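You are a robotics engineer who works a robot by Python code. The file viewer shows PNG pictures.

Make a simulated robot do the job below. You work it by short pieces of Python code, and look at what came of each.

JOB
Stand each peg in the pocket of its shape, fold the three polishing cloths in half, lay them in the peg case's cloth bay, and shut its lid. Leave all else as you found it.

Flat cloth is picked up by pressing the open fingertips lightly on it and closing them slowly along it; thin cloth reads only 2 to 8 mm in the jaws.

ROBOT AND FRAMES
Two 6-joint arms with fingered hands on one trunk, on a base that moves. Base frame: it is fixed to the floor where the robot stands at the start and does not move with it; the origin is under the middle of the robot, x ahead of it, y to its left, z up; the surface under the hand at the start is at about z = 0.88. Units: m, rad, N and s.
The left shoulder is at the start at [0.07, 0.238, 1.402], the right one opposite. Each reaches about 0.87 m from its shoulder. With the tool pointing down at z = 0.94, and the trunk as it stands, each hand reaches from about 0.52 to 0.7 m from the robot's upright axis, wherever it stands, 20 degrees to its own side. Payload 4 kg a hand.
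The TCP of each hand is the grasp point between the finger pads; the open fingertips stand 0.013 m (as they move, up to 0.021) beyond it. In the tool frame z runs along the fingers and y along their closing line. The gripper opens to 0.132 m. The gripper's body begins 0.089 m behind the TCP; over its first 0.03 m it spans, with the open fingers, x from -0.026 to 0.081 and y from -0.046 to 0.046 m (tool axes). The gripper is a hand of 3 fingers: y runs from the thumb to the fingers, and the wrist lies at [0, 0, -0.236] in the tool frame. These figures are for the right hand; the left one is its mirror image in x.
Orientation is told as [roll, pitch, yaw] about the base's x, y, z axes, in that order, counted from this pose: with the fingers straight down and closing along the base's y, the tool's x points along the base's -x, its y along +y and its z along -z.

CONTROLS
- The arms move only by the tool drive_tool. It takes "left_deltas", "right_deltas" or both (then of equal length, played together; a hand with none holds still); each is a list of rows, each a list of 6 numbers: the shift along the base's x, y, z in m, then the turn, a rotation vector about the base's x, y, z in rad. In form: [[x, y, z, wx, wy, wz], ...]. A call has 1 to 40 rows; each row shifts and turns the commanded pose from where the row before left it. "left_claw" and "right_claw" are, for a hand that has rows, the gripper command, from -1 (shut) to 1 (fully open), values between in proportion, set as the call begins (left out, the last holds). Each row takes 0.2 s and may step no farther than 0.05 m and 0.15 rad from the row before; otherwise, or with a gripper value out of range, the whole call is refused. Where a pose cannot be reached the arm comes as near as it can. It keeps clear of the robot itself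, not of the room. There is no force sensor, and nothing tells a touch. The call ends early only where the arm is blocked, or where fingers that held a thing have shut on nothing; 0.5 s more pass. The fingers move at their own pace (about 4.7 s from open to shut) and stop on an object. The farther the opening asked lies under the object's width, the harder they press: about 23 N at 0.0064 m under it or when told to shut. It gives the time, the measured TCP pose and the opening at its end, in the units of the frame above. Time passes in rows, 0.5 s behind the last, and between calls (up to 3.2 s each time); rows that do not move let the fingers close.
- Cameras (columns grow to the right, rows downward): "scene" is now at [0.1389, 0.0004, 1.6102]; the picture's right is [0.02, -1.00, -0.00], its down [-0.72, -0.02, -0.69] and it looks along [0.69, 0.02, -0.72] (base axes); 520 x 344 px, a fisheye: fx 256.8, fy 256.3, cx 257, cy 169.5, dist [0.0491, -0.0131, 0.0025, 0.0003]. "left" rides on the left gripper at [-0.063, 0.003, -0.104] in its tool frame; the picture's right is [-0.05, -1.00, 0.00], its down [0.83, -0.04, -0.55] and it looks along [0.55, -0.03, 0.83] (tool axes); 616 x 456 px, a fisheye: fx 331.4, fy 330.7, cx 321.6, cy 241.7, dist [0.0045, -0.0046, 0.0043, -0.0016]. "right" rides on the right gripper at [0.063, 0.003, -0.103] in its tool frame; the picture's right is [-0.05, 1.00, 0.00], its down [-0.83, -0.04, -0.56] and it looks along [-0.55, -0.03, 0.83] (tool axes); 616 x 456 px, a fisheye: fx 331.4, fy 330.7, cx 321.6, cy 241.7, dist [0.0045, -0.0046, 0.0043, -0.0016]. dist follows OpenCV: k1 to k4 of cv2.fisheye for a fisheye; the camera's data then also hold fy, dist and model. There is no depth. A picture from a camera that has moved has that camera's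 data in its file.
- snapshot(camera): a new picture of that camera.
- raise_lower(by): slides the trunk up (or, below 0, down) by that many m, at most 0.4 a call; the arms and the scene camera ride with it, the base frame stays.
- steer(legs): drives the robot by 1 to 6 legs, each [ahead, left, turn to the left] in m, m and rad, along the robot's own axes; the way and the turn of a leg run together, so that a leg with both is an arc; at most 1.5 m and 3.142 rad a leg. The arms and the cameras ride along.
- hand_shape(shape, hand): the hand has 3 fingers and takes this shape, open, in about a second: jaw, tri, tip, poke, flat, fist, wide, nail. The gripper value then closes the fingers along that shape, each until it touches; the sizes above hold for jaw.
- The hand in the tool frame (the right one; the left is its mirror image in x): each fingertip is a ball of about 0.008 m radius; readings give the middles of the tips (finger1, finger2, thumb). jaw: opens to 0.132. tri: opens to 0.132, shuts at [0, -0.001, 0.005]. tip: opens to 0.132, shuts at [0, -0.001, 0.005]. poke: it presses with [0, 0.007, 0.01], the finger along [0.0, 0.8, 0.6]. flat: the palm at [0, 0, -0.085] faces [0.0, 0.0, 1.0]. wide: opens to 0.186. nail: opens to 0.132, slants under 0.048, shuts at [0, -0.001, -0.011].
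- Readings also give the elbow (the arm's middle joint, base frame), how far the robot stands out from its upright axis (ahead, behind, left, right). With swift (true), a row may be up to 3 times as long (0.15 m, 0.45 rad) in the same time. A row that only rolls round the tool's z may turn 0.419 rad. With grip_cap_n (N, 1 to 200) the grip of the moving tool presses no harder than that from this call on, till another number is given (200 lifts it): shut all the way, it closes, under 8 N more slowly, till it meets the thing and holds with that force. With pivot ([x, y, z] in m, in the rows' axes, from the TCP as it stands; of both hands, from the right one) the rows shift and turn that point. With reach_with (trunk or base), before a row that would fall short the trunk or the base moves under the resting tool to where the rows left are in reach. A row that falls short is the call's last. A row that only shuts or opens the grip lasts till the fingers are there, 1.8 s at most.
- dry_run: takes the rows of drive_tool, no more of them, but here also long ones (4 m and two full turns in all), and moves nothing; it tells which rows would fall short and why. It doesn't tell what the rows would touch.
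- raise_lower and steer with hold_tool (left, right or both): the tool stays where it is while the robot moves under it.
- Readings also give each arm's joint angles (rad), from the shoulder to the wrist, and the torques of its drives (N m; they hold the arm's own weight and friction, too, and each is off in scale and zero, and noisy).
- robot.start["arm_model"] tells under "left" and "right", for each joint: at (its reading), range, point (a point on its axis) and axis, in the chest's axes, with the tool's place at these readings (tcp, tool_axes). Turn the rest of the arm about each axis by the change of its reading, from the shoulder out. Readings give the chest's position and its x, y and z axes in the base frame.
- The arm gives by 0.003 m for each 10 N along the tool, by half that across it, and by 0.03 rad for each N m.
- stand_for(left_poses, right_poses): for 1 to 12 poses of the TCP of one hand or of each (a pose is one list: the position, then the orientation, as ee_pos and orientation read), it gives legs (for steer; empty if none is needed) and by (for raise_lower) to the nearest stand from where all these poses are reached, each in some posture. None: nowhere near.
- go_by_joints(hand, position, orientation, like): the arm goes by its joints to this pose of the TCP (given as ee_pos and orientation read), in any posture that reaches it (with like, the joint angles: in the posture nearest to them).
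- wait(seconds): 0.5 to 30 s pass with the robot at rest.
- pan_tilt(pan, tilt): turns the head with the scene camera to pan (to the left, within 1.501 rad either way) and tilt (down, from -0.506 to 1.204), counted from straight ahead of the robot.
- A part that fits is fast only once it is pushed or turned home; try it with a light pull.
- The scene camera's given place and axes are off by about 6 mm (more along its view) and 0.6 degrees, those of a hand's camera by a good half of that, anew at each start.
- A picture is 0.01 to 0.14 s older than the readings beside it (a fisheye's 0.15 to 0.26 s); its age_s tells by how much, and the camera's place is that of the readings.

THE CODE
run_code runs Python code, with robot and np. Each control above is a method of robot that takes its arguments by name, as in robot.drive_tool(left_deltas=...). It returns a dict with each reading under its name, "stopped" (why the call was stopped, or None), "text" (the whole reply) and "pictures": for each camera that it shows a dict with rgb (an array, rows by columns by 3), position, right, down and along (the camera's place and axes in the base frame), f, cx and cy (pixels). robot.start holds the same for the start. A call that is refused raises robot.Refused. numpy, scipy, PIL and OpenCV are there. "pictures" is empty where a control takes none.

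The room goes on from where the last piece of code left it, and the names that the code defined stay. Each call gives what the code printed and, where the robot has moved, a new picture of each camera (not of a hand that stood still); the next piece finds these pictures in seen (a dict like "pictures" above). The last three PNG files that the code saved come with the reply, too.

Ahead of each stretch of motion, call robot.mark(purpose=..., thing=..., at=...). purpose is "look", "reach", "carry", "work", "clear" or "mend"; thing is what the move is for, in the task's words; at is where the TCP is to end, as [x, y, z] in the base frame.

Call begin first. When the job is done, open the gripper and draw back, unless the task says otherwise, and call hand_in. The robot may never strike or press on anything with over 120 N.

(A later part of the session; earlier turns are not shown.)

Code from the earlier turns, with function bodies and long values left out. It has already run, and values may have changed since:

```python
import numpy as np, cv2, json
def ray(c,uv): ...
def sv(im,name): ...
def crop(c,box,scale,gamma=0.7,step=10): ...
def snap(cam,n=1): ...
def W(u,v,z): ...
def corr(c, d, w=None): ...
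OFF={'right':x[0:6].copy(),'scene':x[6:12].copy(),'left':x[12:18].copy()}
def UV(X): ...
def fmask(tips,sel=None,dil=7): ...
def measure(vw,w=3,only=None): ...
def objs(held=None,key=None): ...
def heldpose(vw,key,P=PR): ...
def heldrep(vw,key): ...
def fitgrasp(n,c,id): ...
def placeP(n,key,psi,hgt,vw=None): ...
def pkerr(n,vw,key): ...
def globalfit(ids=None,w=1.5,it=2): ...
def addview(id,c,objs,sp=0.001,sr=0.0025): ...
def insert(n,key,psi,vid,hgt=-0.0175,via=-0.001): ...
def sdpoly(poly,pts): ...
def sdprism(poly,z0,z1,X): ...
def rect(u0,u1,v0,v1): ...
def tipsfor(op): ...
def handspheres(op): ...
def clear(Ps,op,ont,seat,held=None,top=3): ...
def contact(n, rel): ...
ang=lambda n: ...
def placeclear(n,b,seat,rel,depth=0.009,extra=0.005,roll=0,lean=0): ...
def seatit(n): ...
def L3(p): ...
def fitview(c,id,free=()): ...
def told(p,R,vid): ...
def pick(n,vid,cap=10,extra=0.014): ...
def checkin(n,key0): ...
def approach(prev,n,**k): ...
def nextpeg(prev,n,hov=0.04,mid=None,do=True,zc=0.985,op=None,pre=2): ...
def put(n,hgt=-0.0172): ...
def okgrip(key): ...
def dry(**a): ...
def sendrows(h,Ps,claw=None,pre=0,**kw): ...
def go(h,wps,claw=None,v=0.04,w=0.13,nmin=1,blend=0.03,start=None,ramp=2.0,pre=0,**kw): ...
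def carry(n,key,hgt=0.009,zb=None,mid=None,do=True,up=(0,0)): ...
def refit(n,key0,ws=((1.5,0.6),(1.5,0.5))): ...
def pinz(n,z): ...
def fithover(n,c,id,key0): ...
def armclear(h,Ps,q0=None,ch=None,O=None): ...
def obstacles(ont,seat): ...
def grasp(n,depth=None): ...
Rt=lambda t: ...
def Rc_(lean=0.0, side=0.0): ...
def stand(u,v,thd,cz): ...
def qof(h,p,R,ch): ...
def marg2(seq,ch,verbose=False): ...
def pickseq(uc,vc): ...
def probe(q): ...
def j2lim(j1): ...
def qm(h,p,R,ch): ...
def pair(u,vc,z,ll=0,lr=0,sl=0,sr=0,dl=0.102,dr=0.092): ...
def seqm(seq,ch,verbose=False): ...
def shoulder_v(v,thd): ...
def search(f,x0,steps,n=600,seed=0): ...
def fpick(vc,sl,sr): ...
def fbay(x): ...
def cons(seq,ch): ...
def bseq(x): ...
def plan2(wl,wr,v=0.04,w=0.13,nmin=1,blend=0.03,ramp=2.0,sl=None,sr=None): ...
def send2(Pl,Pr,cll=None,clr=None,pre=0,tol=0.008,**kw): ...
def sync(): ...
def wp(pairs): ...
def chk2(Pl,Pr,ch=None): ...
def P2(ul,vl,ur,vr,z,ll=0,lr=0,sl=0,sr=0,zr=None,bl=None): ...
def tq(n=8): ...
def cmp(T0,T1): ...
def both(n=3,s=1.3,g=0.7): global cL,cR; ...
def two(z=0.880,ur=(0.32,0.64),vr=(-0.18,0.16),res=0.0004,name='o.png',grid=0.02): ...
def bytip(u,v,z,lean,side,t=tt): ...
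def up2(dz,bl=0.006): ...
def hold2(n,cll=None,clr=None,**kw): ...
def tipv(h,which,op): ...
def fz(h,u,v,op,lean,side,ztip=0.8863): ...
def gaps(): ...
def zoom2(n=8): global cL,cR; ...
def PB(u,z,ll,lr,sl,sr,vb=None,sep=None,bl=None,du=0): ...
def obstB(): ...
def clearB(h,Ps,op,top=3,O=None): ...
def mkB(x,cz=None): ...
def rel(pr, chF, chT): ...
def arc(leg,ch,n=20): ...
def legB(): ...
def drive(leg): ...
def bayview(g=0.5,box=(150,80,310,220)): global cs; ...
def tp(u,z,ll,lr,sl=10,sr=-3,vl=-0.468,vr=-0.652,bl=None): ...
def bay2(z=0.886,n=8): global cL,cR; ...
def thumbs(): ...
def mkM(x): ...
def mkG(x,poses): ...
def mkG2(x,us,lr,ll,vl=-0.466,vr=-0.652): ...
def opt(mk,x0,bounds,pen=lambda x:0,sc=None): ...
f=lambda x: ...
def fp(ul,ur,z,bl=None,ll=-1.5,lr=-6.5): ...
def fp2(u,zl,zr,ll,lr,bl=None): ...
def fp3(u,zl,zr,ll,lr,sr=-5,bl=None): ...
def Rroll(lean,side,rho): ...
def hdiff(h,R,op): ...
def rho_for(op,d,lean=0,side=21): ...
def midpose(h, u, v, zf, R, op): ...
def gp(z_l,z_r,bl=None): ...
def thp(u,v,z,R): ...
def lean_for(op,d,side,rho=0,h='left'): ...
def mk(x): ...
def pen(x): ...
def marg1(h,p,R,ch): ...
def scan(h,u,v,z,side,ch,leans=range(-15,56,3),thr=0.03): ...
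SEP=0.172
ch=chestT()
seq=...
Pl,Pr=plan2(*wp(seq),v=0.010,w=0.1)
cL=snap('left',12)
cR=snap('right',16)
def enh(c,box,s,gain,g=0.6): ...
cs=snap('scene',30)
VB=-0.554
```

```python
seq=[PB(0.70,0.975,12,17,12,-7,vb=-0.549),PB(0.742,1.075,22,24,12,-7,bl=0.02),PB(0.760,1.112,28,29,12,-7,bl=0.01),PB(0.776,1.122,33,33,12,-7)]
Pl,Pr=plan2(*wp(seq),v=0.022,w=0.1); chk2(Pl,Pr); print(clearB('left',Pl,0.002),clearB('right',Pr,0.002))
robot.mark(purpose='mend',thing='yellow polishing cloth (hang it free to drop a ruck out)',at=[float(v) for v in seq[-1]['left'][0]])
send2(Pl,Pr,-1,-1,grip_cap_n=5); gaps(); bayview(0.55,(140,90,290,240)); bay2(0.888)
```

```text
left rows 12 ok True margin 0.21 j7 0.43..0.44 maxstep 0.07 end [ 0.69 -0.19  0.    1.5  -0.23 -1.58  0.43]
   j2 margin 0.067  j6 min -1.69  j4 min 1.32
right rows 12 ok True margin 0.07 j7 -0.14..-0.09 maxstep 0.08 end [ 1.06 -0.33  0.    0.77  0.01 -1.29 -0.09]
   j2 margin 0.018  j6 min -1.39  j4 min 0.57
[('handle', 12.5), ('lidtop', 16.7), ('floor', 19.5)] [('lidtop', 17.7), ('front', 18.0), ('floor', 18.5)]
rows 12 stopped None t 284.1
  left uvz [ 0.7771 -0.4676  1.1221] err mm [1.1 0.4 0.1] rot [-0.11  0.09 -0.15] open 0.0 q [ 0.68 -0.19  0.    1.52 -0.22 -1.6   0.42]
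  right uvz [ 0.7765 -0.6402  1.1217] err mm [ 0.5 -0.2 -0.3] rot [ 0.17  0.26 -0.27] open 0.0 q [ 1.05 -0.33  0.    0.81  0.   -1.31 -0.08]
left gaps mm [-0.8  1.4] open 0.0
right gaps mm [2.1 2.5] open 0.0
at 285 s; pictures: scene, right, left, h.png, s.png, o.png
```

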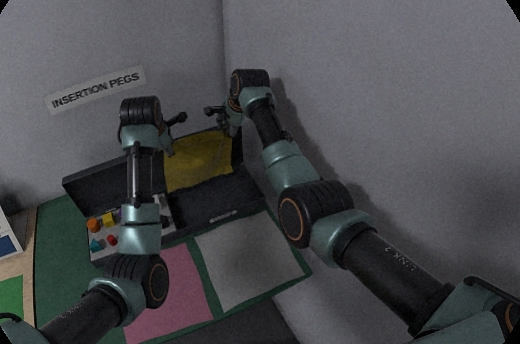

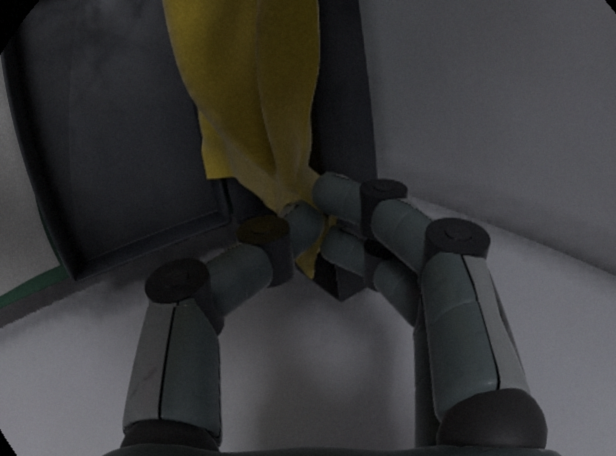

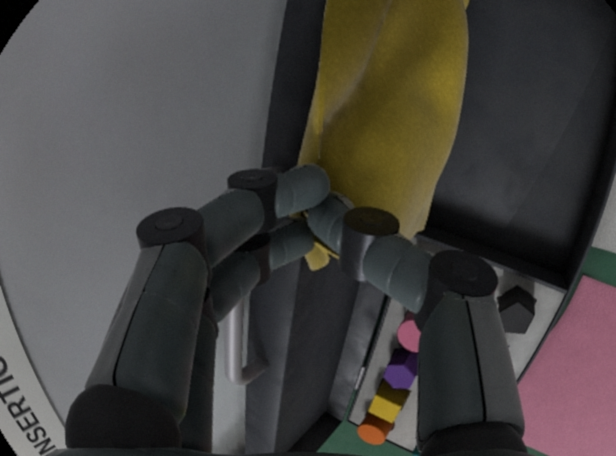

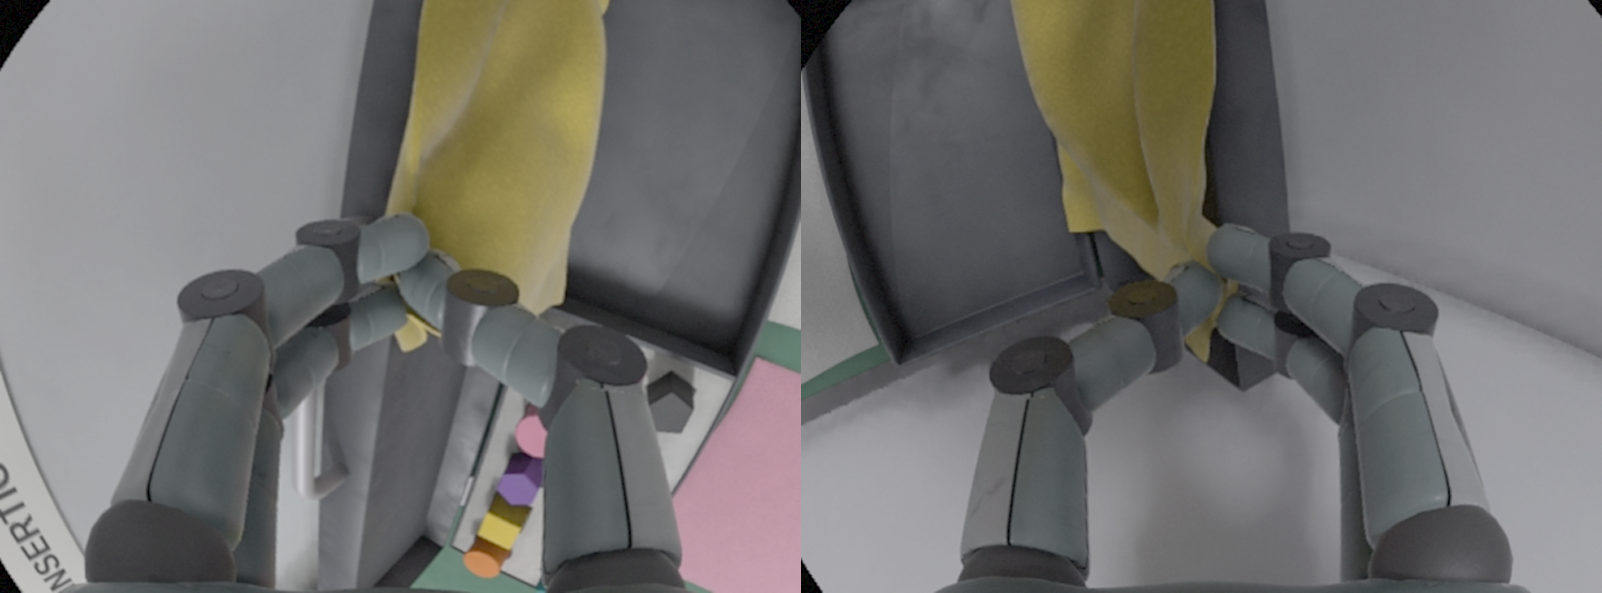

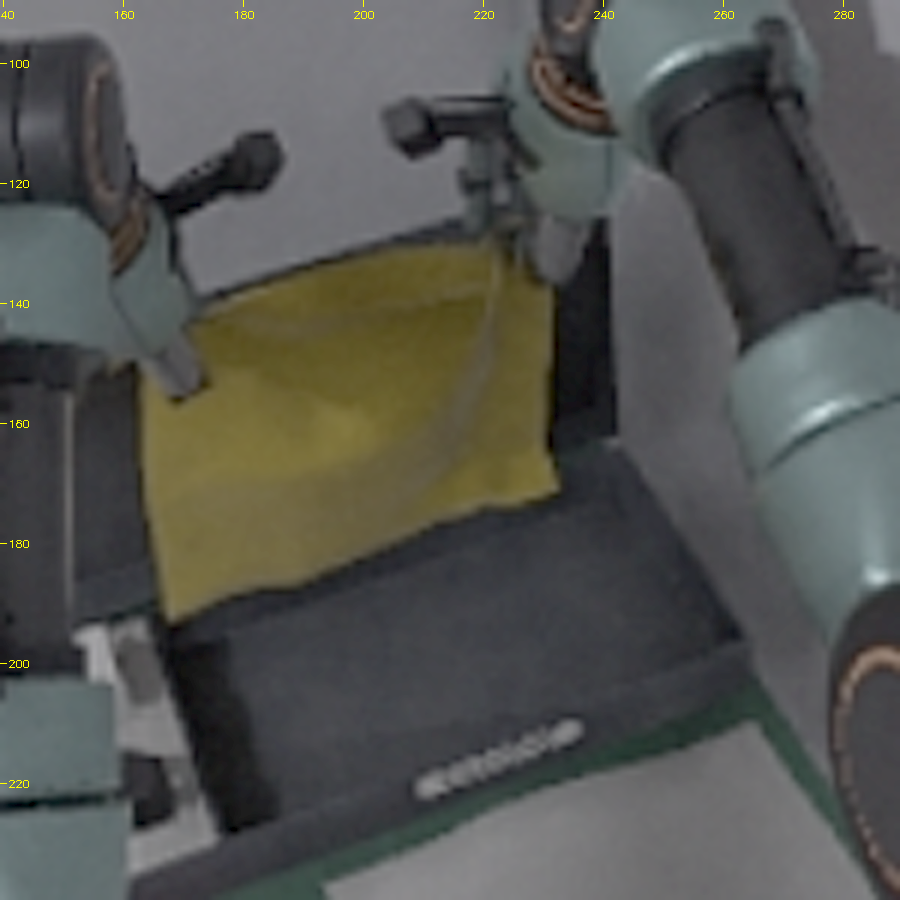

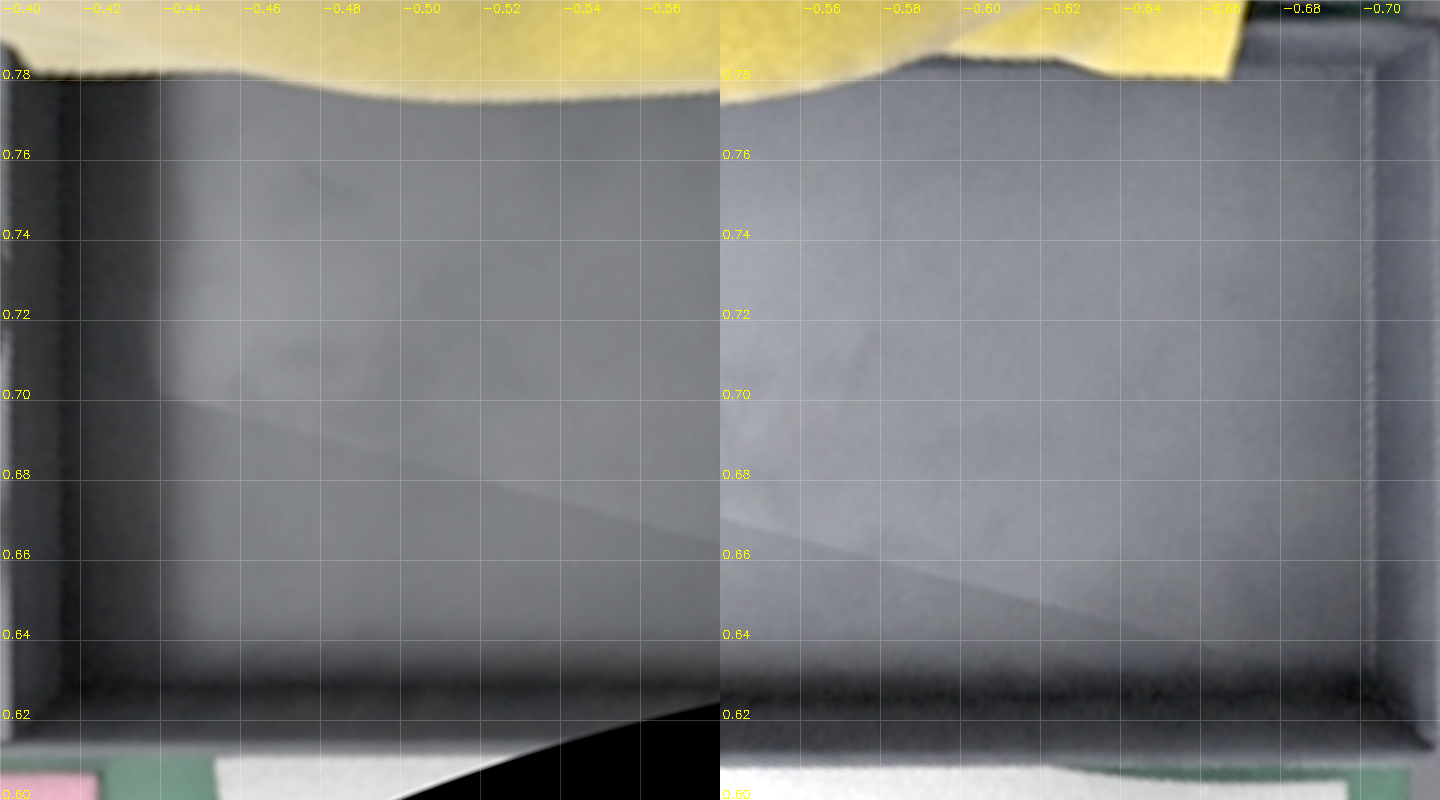

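```python
def tri2(c1,uv1,c2,uv2):
    d1=ray(c1,np.array(uv1,float)); d2=ray(c2,np.array(uv2,float)); A=np.stack([d1,-d2],1); t=np.linalg.lstsq(A,np.array(c2['position'])-np.array(c1['position']),rcond=None)[0]
    a=c1['position']+d1*t[0]; b=c2['position']+d2*t[1]; return np.round(UV((a+b)/2),4),round(float(np.linalg.norm(a-b))*1000,1)
Cs=corr(cs,OFF['scene']); CL=corr(cL,OFF['left']); CR=corr(cR,OFF['right'])
print(tri2(Cs,(232.5,171.5),CR,(206.5,178)))
print(tri2(Cs,(167,193.3),CL,(433,232)))
sv(np.hstack([enh(cL,(360,120,480,270),5,1.3),enh(cR,(160,60,280,210),5,1.6)]),'z.png')
```

```text
(array([ 0.775 , -0.6579,  0.9197]), 1.5)
(array([ 0.7664, -0.4194,  0.932 ]), 6.6)
at 285 s; pictures: z.png
```

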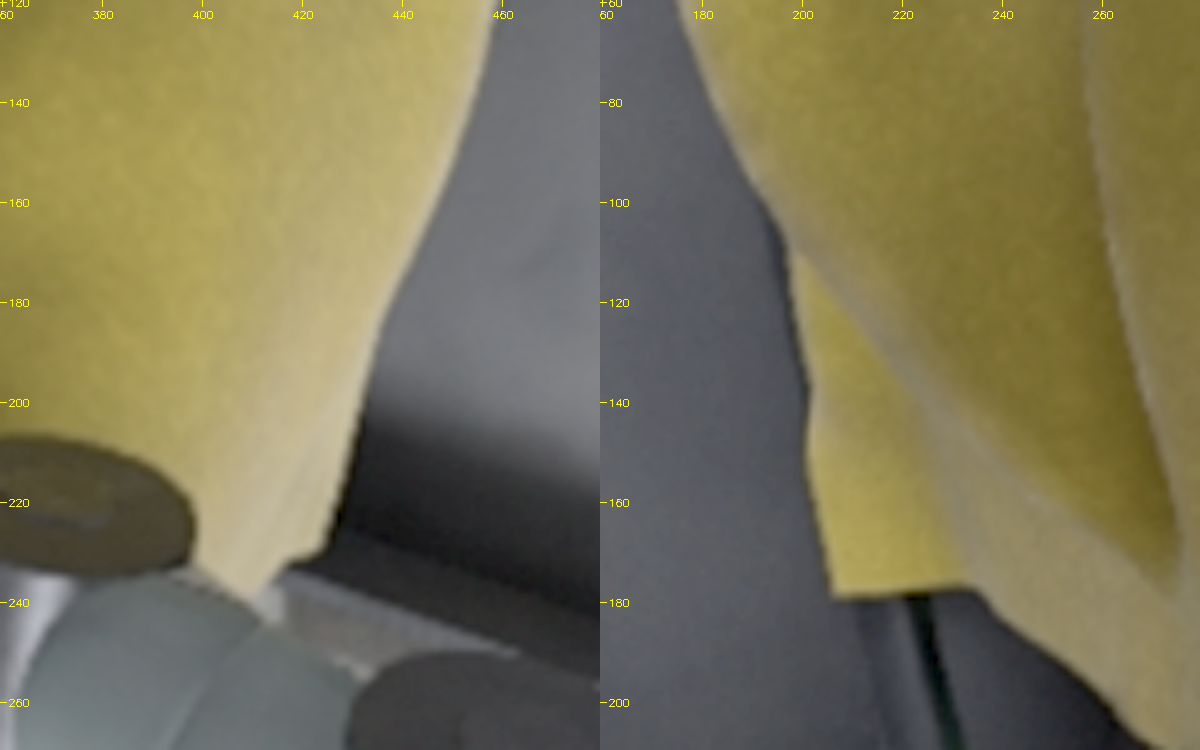

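```python
VB=-0.563
seq=[PB(0.766,1.106,31,31.5,12,-6.5,vb=-0.560,bl=0.005),PB(0.762,1.091,30,30,12,-6,bl=0.005),PB(0.749,1.076,26,26,12,-6,bl=0.005),PB(0.732,1.052,20,21,12,-6,bl=0.01),PB(0.70,1.016,10,13.5,12,-6),PB(0.660,0.973,0,5.5,12,-6)]
Pl,Pr=plan2(*wp(seq),v=0.015,w=0.1); chk2(Pl,Pr); print(clearB('left',Pl,0.002),clearB('right',Pr,0.002))
robot.mark(purpose='mend',thing='yellow polishing cloth (lay its lower half in the cloth bay)',at=[float(v) for v in seq[-1]['left'][0]])
send2(Pl,Pr,-1,-1,grip_cap_n=5); gaps(); bayview(0.55,(150,130,300,250)); bay2(0.888)
```

```text
left rows 15 ok True margin 0.19 j7 0.43..0.46 maxstep 0.03 end [ 0.58 -0.16  0.    1.31  0.06 -1.8   0.46]
   j2 margin 0.056  j6 min -1.80  j4 min 1.31
right rows 15 ok True margin 0.07 j7 -0.13..-0.09 maxstep 0.03 end [ 0.95 -0.29  0.    0.63 -0.05 -1.52 -0.13]
   j2 margin 0.029  j6 min -1.52  j4 min 0.63
[('lidtop', 8.9), ('handle', 12.5), ('lidback', 32.8)] [('lidtop', 9.3), ('room', 18.4), ('lidright', 29.9)]
rows 15 stopped None t 288.4
  left uvz [ 0.6611 -0.4769  0.9728] err mm [ 1.1  0.1 -0.2] rot [ 0.11 -0.15  0.25] open 0.0 q [ 0.58 -0.16  0.    1.32  0.06 -1.81  0.46]
  right uvz [ 0.6594 -0.6497  0.9727] err mm [-0.6 -0.7 -0.3] rot [-0.06 -0.19  0.09] open 0.0 q [ 0.92 -0.3   0.    0.68 -0.06 -1.54 -0.13]
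left gaps mm [-0.8  1.4] open 0.0
right gaps mm [2.1 2.5] open 0.0
at 288 s; pictures: scene, right, left, h.png, s.png, o.png
```

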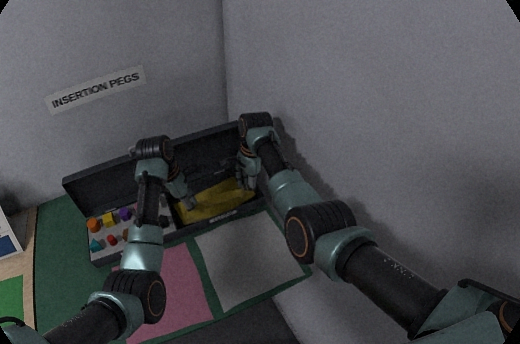

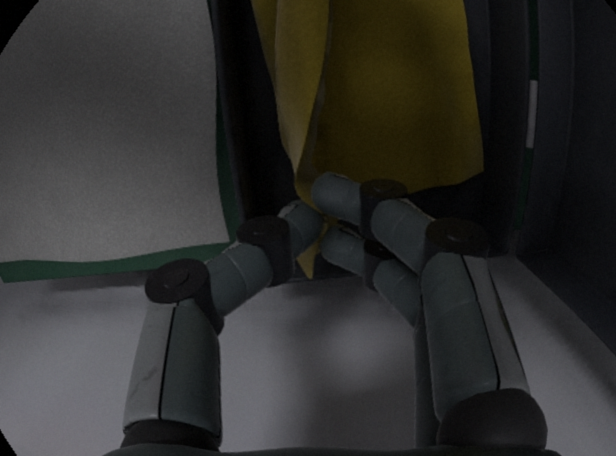

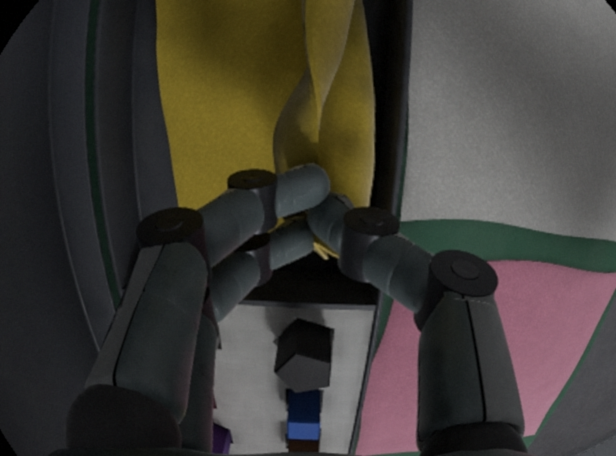

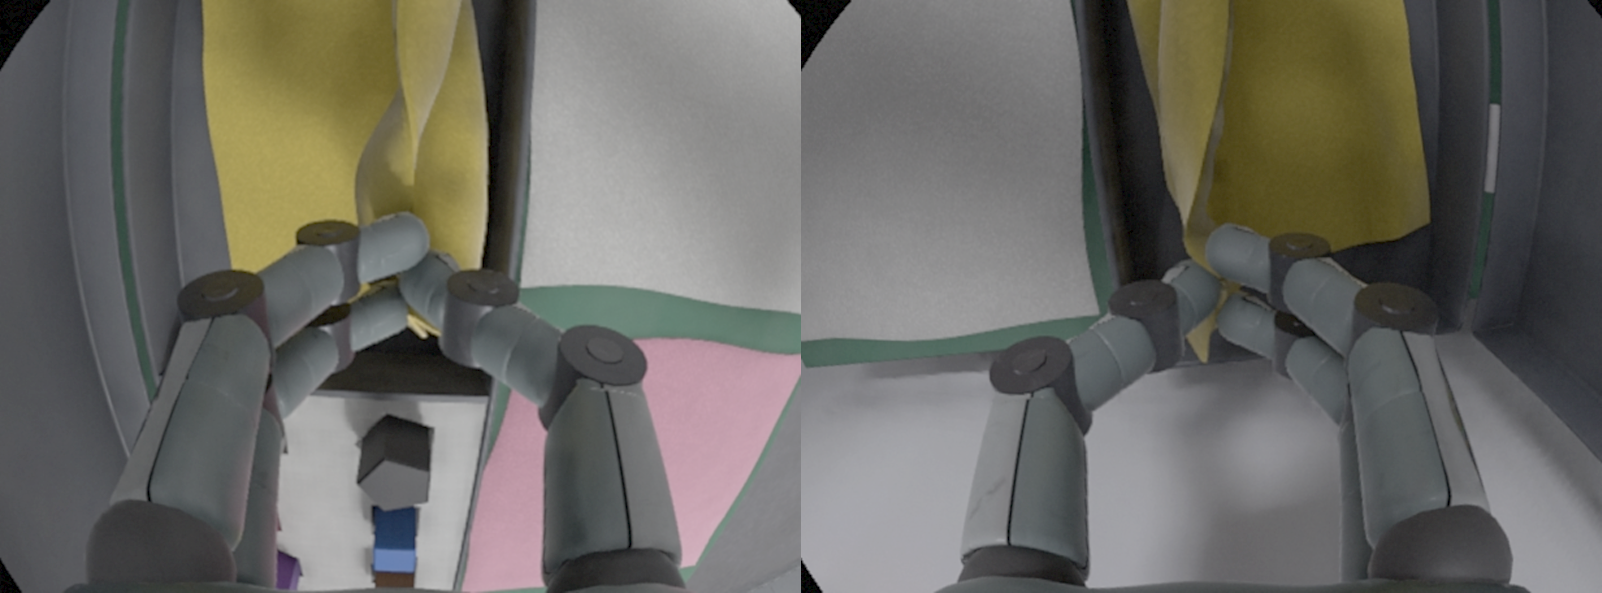

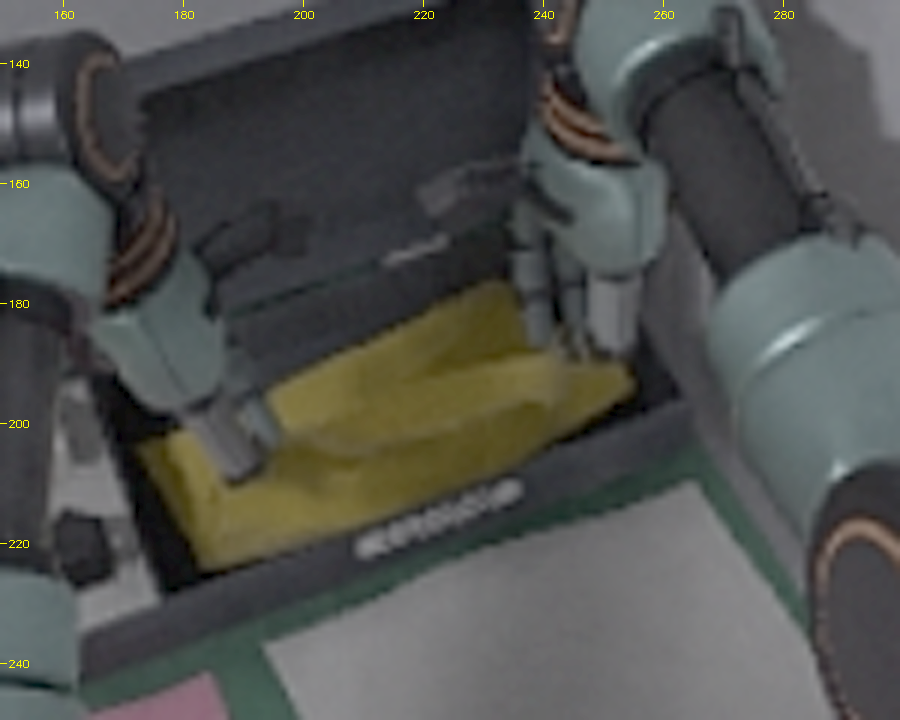

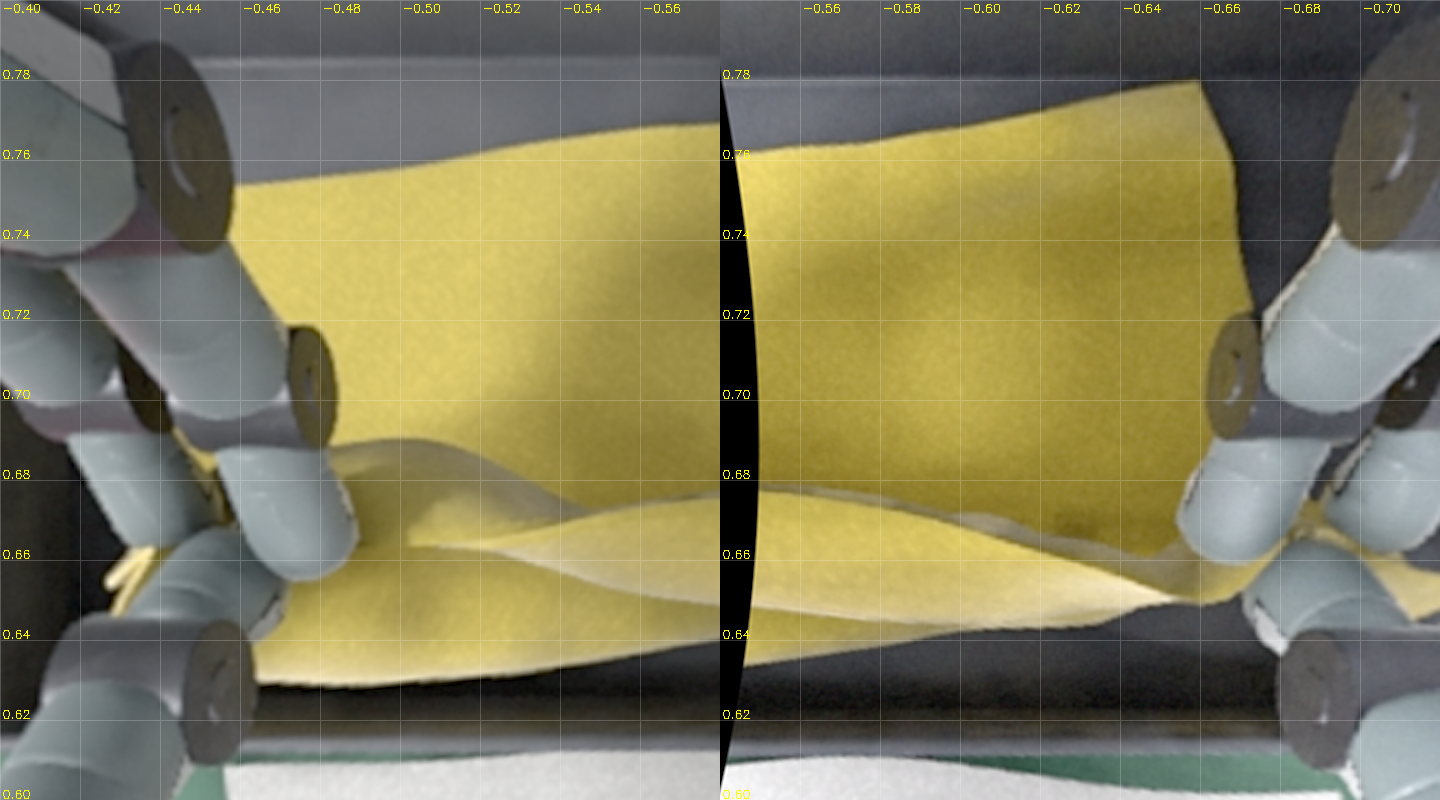

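```python
print(scan('right',0.634,-0.648,0.972,-6,ch,range(-10,20,1),thr=0.012))
Q=(W(0.634,-0.648,0.972),Rc_(-0.5,-6)); P=(W(0.658,-0.476,0.973),Rc_(0,12))
Pl,Pr=plan2([P],[Q],v=0.008); chk2(Pl,Pr); print(clearB('right',Pr,0.002))
send2(Pl,Pr,-1,-1,grip_cap_n=5); gaps(); bayview(0.55,(150,130,300,250)); bay2(0.888)
```

```text
(0, 0.041, (-2, 4))
left rows 5 ok True margin 0.20 j7 0.46..0.46 maxstep 0.00 end [ 0.58 -0.16  0.    1.31  0.06 -1.81  0.46]
   j2 margin 0.091  j6 min -1.81  j4 min 1.30
right rows 5 ok True margin 0.11 j7 -0.13..-0.13 maxstep 0.03 end [ 0.95 -0.29  0.    0.64 -0.07 -1.63 -0.13]
   j2 margin 0.046  j6 min -1.63  j4 min 0.62
[('room', 18.4), ('front', 36.5), ('rwall', 49.3)]
rows 5 stopped None t 289.6
  left uvz [ 0.6594 -0.4761  0.9729] err mm [ 1.4 -0.1 -0.1] rot [ 0.11 -0.15  0.25] open 0.0 q [ 0.57 -0.16  0.    1.34  0.05 -1.81  0.46]
  right uvz [ 0.6342 -0.648   0.972 ] err mm [0.2 0.  0. ] rot [-0.1  -0.   -0.12] open 0.0 q [ 0.93 -0.3   0.    0.68 -0.08 -1.65 -0.13]
left gaps mm [-0.8  1.4] open 0.0
right gaps mm [2.1 2.5] open 0.0
at 290 s; pictures: scene, right, h.png, s.png, o.png
```

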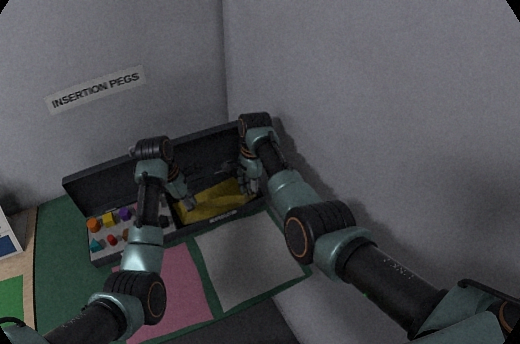

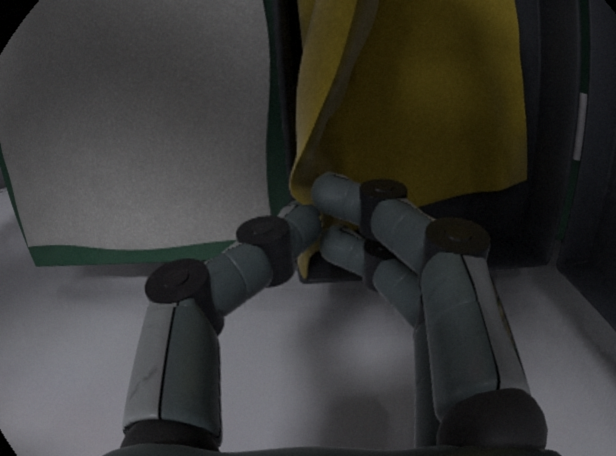

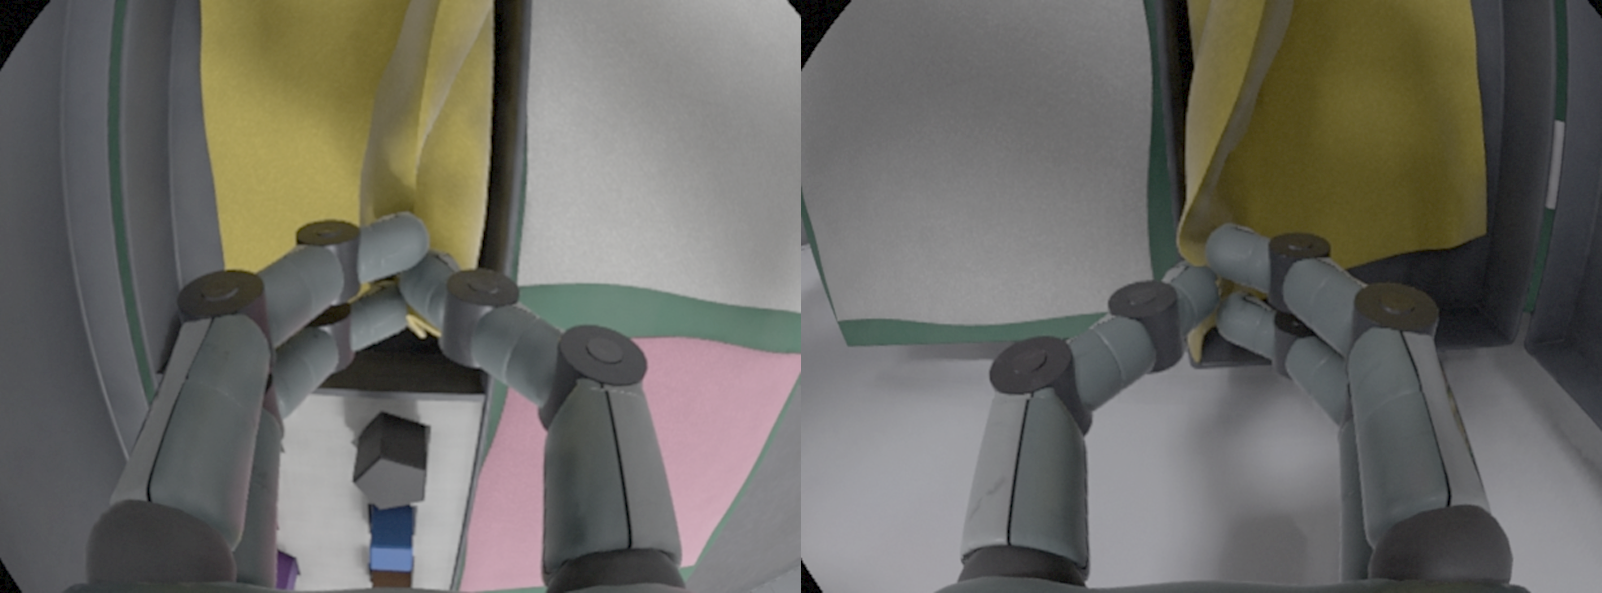

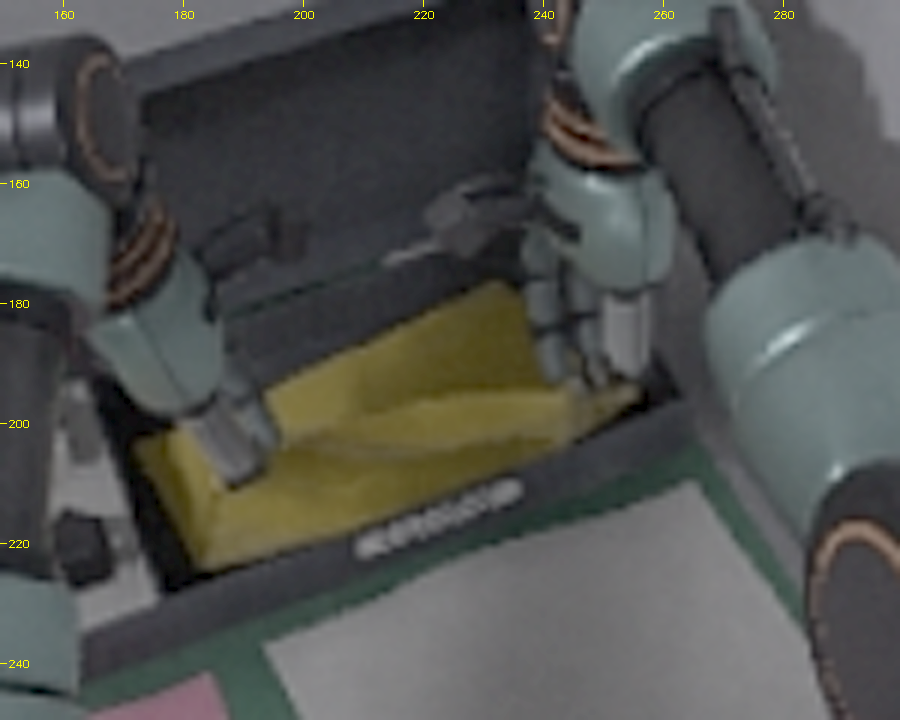

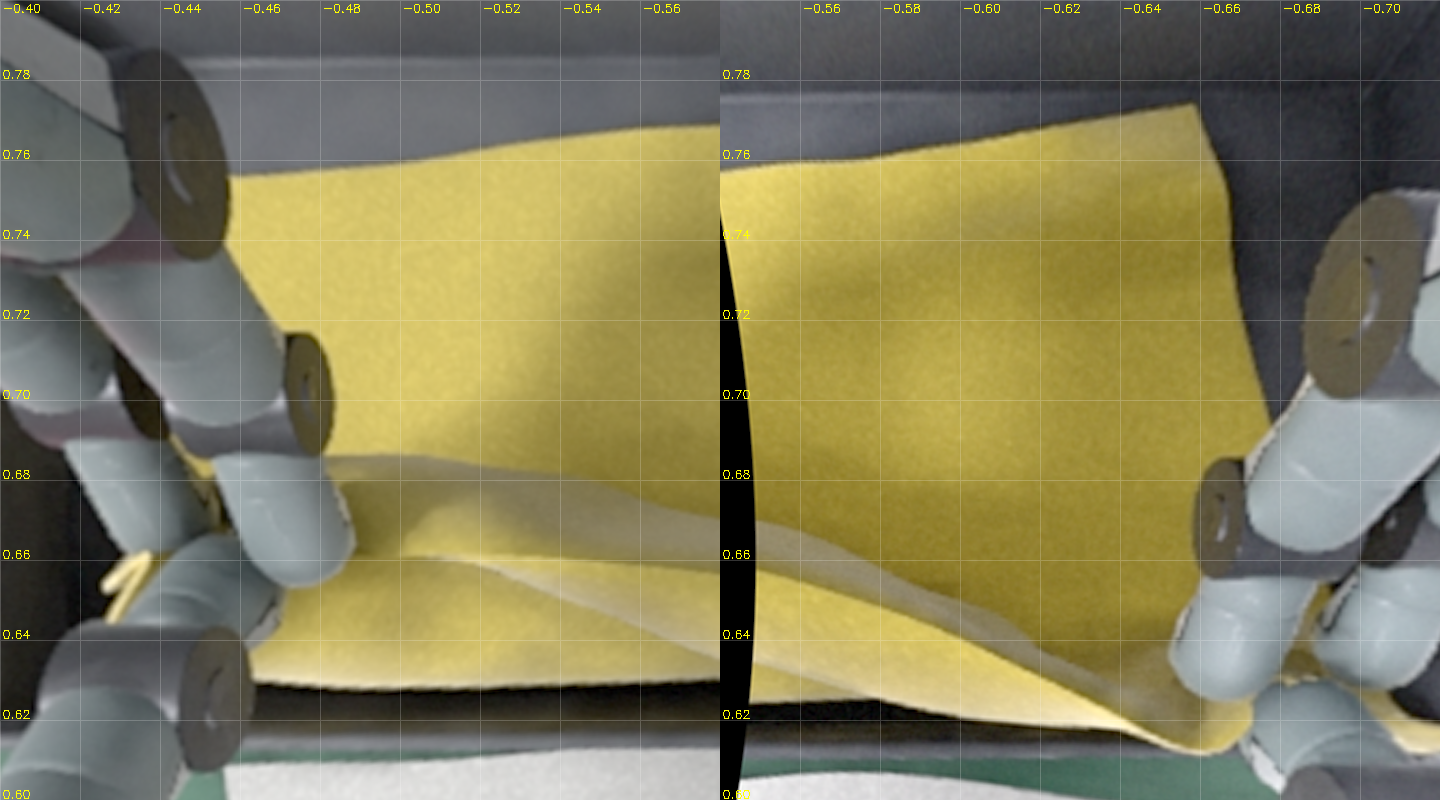

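```python
for u,v,z in((0.70,-0.64,0.962),(0.729,-0.633,0.938),(0.738,-0.631,0.918)): print(scan('right',u,v,z,-8,ch,range(0,45,1),thr=0.012))
print(scan('left',0.705,-0.461,0.918,12,ch,range(0,45,2),thr=0.012))
seq=[P2(0.678,-0.470,0.698,-0.641,0.953,10,17,12,-7,zr=0.962,bl=0.01),P2(0.698,-0.463,0.729,-0.633,0.933,18,26.5,12,-8,zr=0.937,bl=0.006),P2(0.704,-0.461,0.737,-0.631,0.918,21,31.5,12,-8)]
Pl,Pr=plan2(*wp(seq),v=0.013,w=0.1); chk2(Pl,Pr); print(clearB('left',Pl,0.004),clearB('right',Pr,0.004))
```

```text
(17, 0.042, (15, 21))
(28, 0.026, (26, 29))
(33, 0.02, (33, 35))
(2, 0.194, (0, 22))
left rows 12 ok True margin 0.20 j7 0.43..0.46 maxstep 0.06 end [ 0.4  -0.17  0.    1.36 -0.12 -1.35  0.44]
   j2 margin 0.024  j6 min -1.81  j4 min 1.31
right rows 12 ok True margin 0.11 j7 -0.17..-0.13 maxstep 0.09 end [ 0.87 -0.29  0.    0.48  0.04 -0.85 -0.17]
   j2 margin 0.034  j6 min -1.63  j4 min 0.48
[('floor', 21.3), ('front', 21.5), ('board', 26.1)] [('room', 19.3), ('floor', 19.7), ('back', 24.8)]
at 290 s; pictures: none, as the robot has not moved
```

```python
seq=[P2(0.678,-0.470,0.698,-0.641,0.953,10,17,12,-7,zr=0.962,bl=0.01),P2(0.698,-0.463,0.729,-0.633,0.933,18,27.5,12,-8,zr=0.937,bl=0.006),P2(0.704,-0.461,0.737,-0.631,0.918,21,33,12,-8)]
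Pl,Pr=plan2(*wp(seq),v=0.013,w=0.1); chk2(Pl,Pr)
robot.mark(purpose='mend',thing='yellow polishing cloth (fold its upper half over the lower)',at=[float(v) for v in seq[-1]['left'][0]])
send2(Pl,Pr,-1,-1,grip_cap_n=5); gaps(); bayview(0.55,(150,130,300,250)); bay2(0.890)
```

```text
left rows 12 ok True margin 0.20 j7 0.43..0.46 maxstep 0.06 end [ 0.4  -0.17  0.    1.36 -0.12 -1.35  0.44]
   j2 margin 0.024  j6 min -1.81  j4 min 1.31
right rows 12 ok True margin 0.11 j7 -0.18..-0.13 maxstep 0.09 end [ 0.83 -0.29  0.    0.55  0.04 -0.85 -0.18]
   j2 margin 0.025  j6 min -1.63  j4 min 0.55
rows 12 stopped None t 292.7
  left uvz [ 0.7045 -0.461   0.9175] err mm [ 0.5  0.  -0.5] rot [ 0.1  -0.06  0.12] open 0.0 q [ 0.39 -0.17  0.    1.38 -0.12 -1.35  0.44]
  right uvz [ 0.737  -0.6314  0.9171] err mm [ 0.  -0.4 -0.9] rot [ 0.06 -0.16  0.08] open 0.0 q [ 0.8  -0.3   0.    0.6   0.04 -0.87 -0.18]
left gaps mm [-0.8  1.4] open 0.0
right gaps mm [2.1 2.5] open 0.0
at 293 s; pictures: scene, right, left, h.png, s.png, o.png
```

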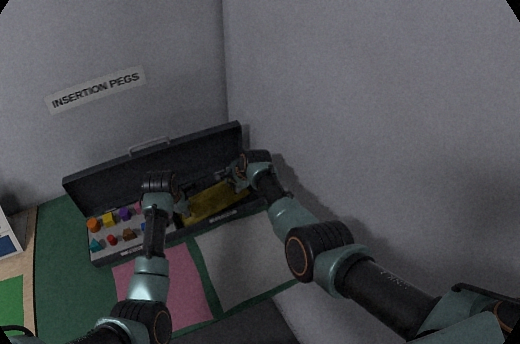

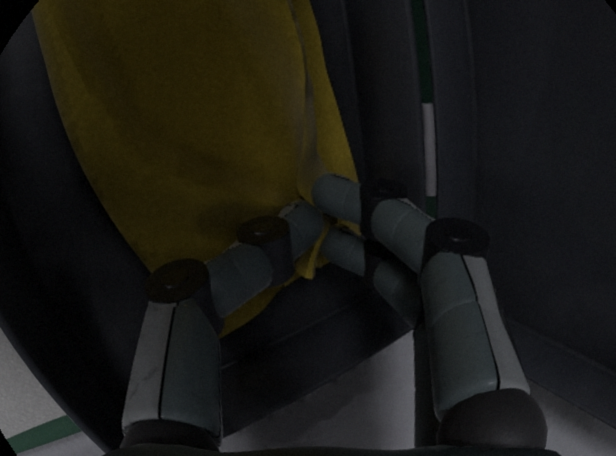

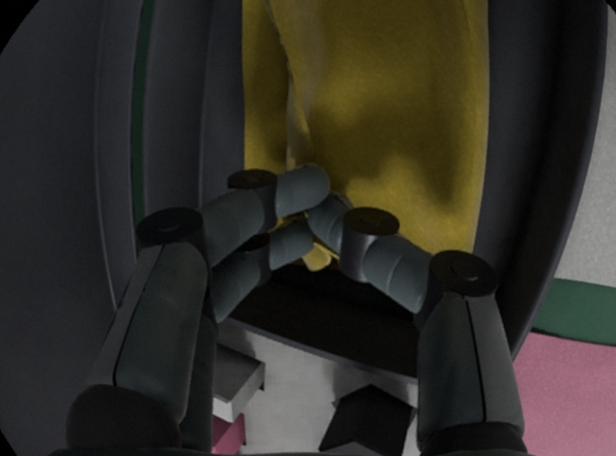

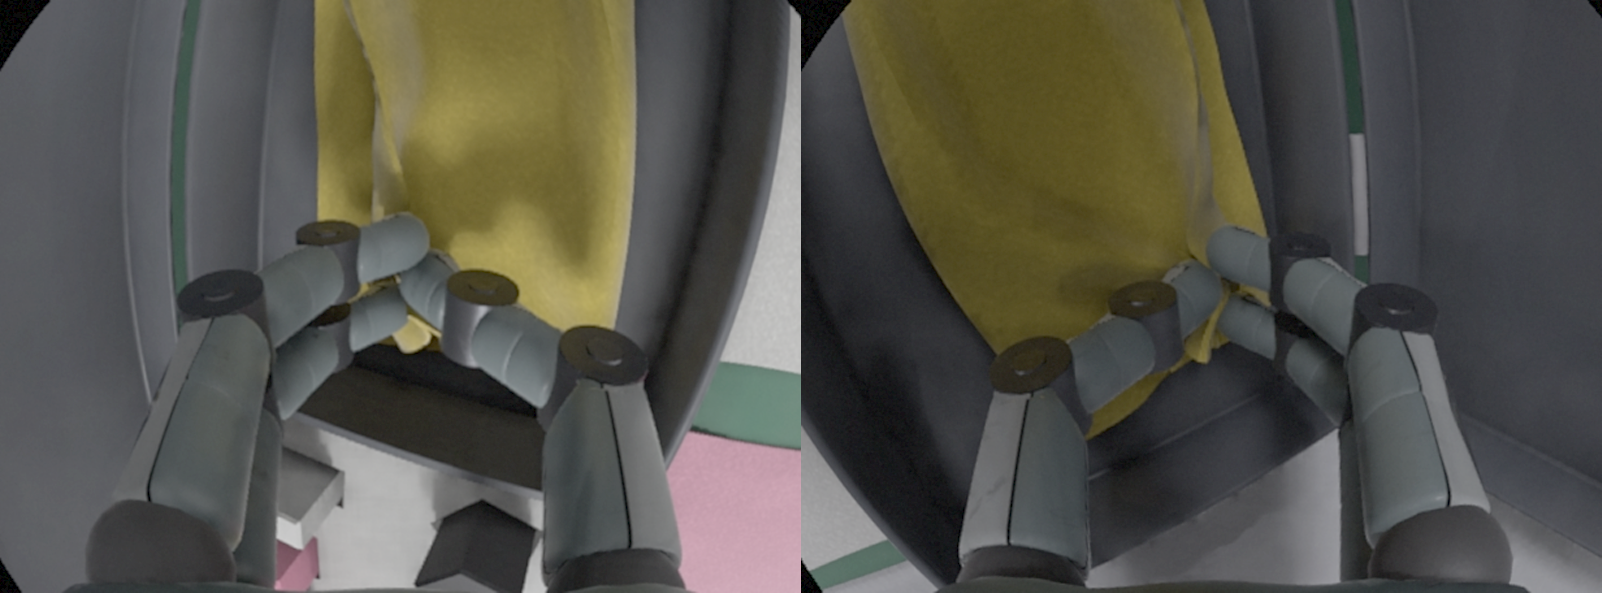

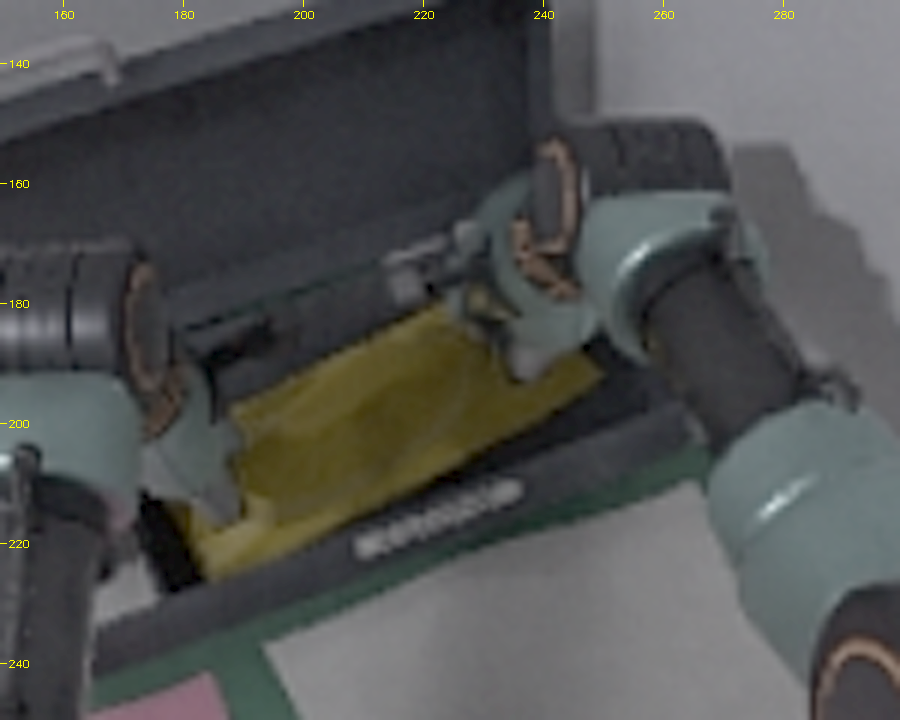

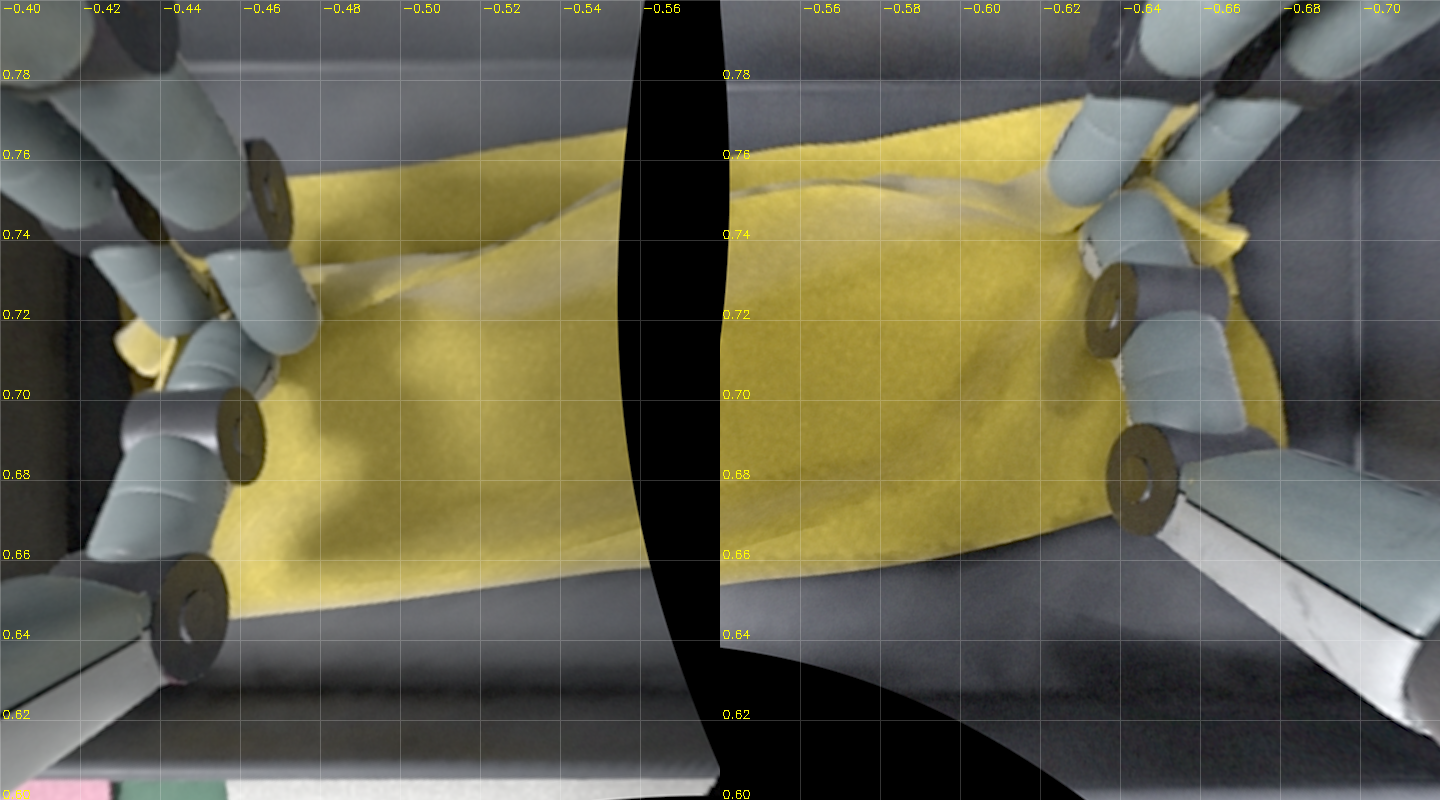

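```python
seq=[P2(0.696,-0.4615,0.720,-0.632,0.915,20,28,12,-8)]
Pl,Pr=plan2(*wp(seq),v=0.006,w=0.1); chk2(Pl,Pr); print(clearB('left',Pl,0.024),clearB('right',Pr,0.024))
send2(Pl,Pr,-1,-1,grip_cap_n=5); gaps(); both(4,1.3,0.55); bay2(0.890)
```

```text
left rows 5 ok True margin 0.23 j7 0.44..0.44 maxstep 0.00 end [ 0.39 -0.18  0.    1.38 -0.12 -1.36  0.44]
   j2 margin 0.017  j6 min -1.36  j4 min 1.36
right rows 5 ok True margin 0.11 j7 -0.18..-0.17 maxstep 0.03 end [ 0.83 -0.29  0.    0.58  0.02 -0.97 -0.17]
   j2 margin 0.024  j6 min -0.97  j4 min 0.54
[('front', 12.1), ('floor', 15.1), ('board', 25.8)] [('floor', 12.5), ('back', 18.3), ('front', 23.7)]
rows 5 stopped None t 294.2
  left uvz [ 0.6969 -0.4618  0.9148] err mm [ 0.9 -0.3 -0.2] rot [ 0.02  0.01 -0.01] open 0.0 q [ 0.38 -0.18  0.    1.39 -0.12 -1.37  0.44]
  right uvz [ 0.7207 -0.6321  0.9144] err mm [ 0.7 -0.1 -0.6] rot [ 0.06 -0.18 -0.21] open 0.0 q [ 0.8  -0.3   0.    0.63  0.01 -0.98 -0.16]
left gaps mm [-0.8  1.4] open 0.0
right gaps mm [2.1 2.5] open 0.0
at 294 s; pictures: scene, right, left, h.png, o.png
```

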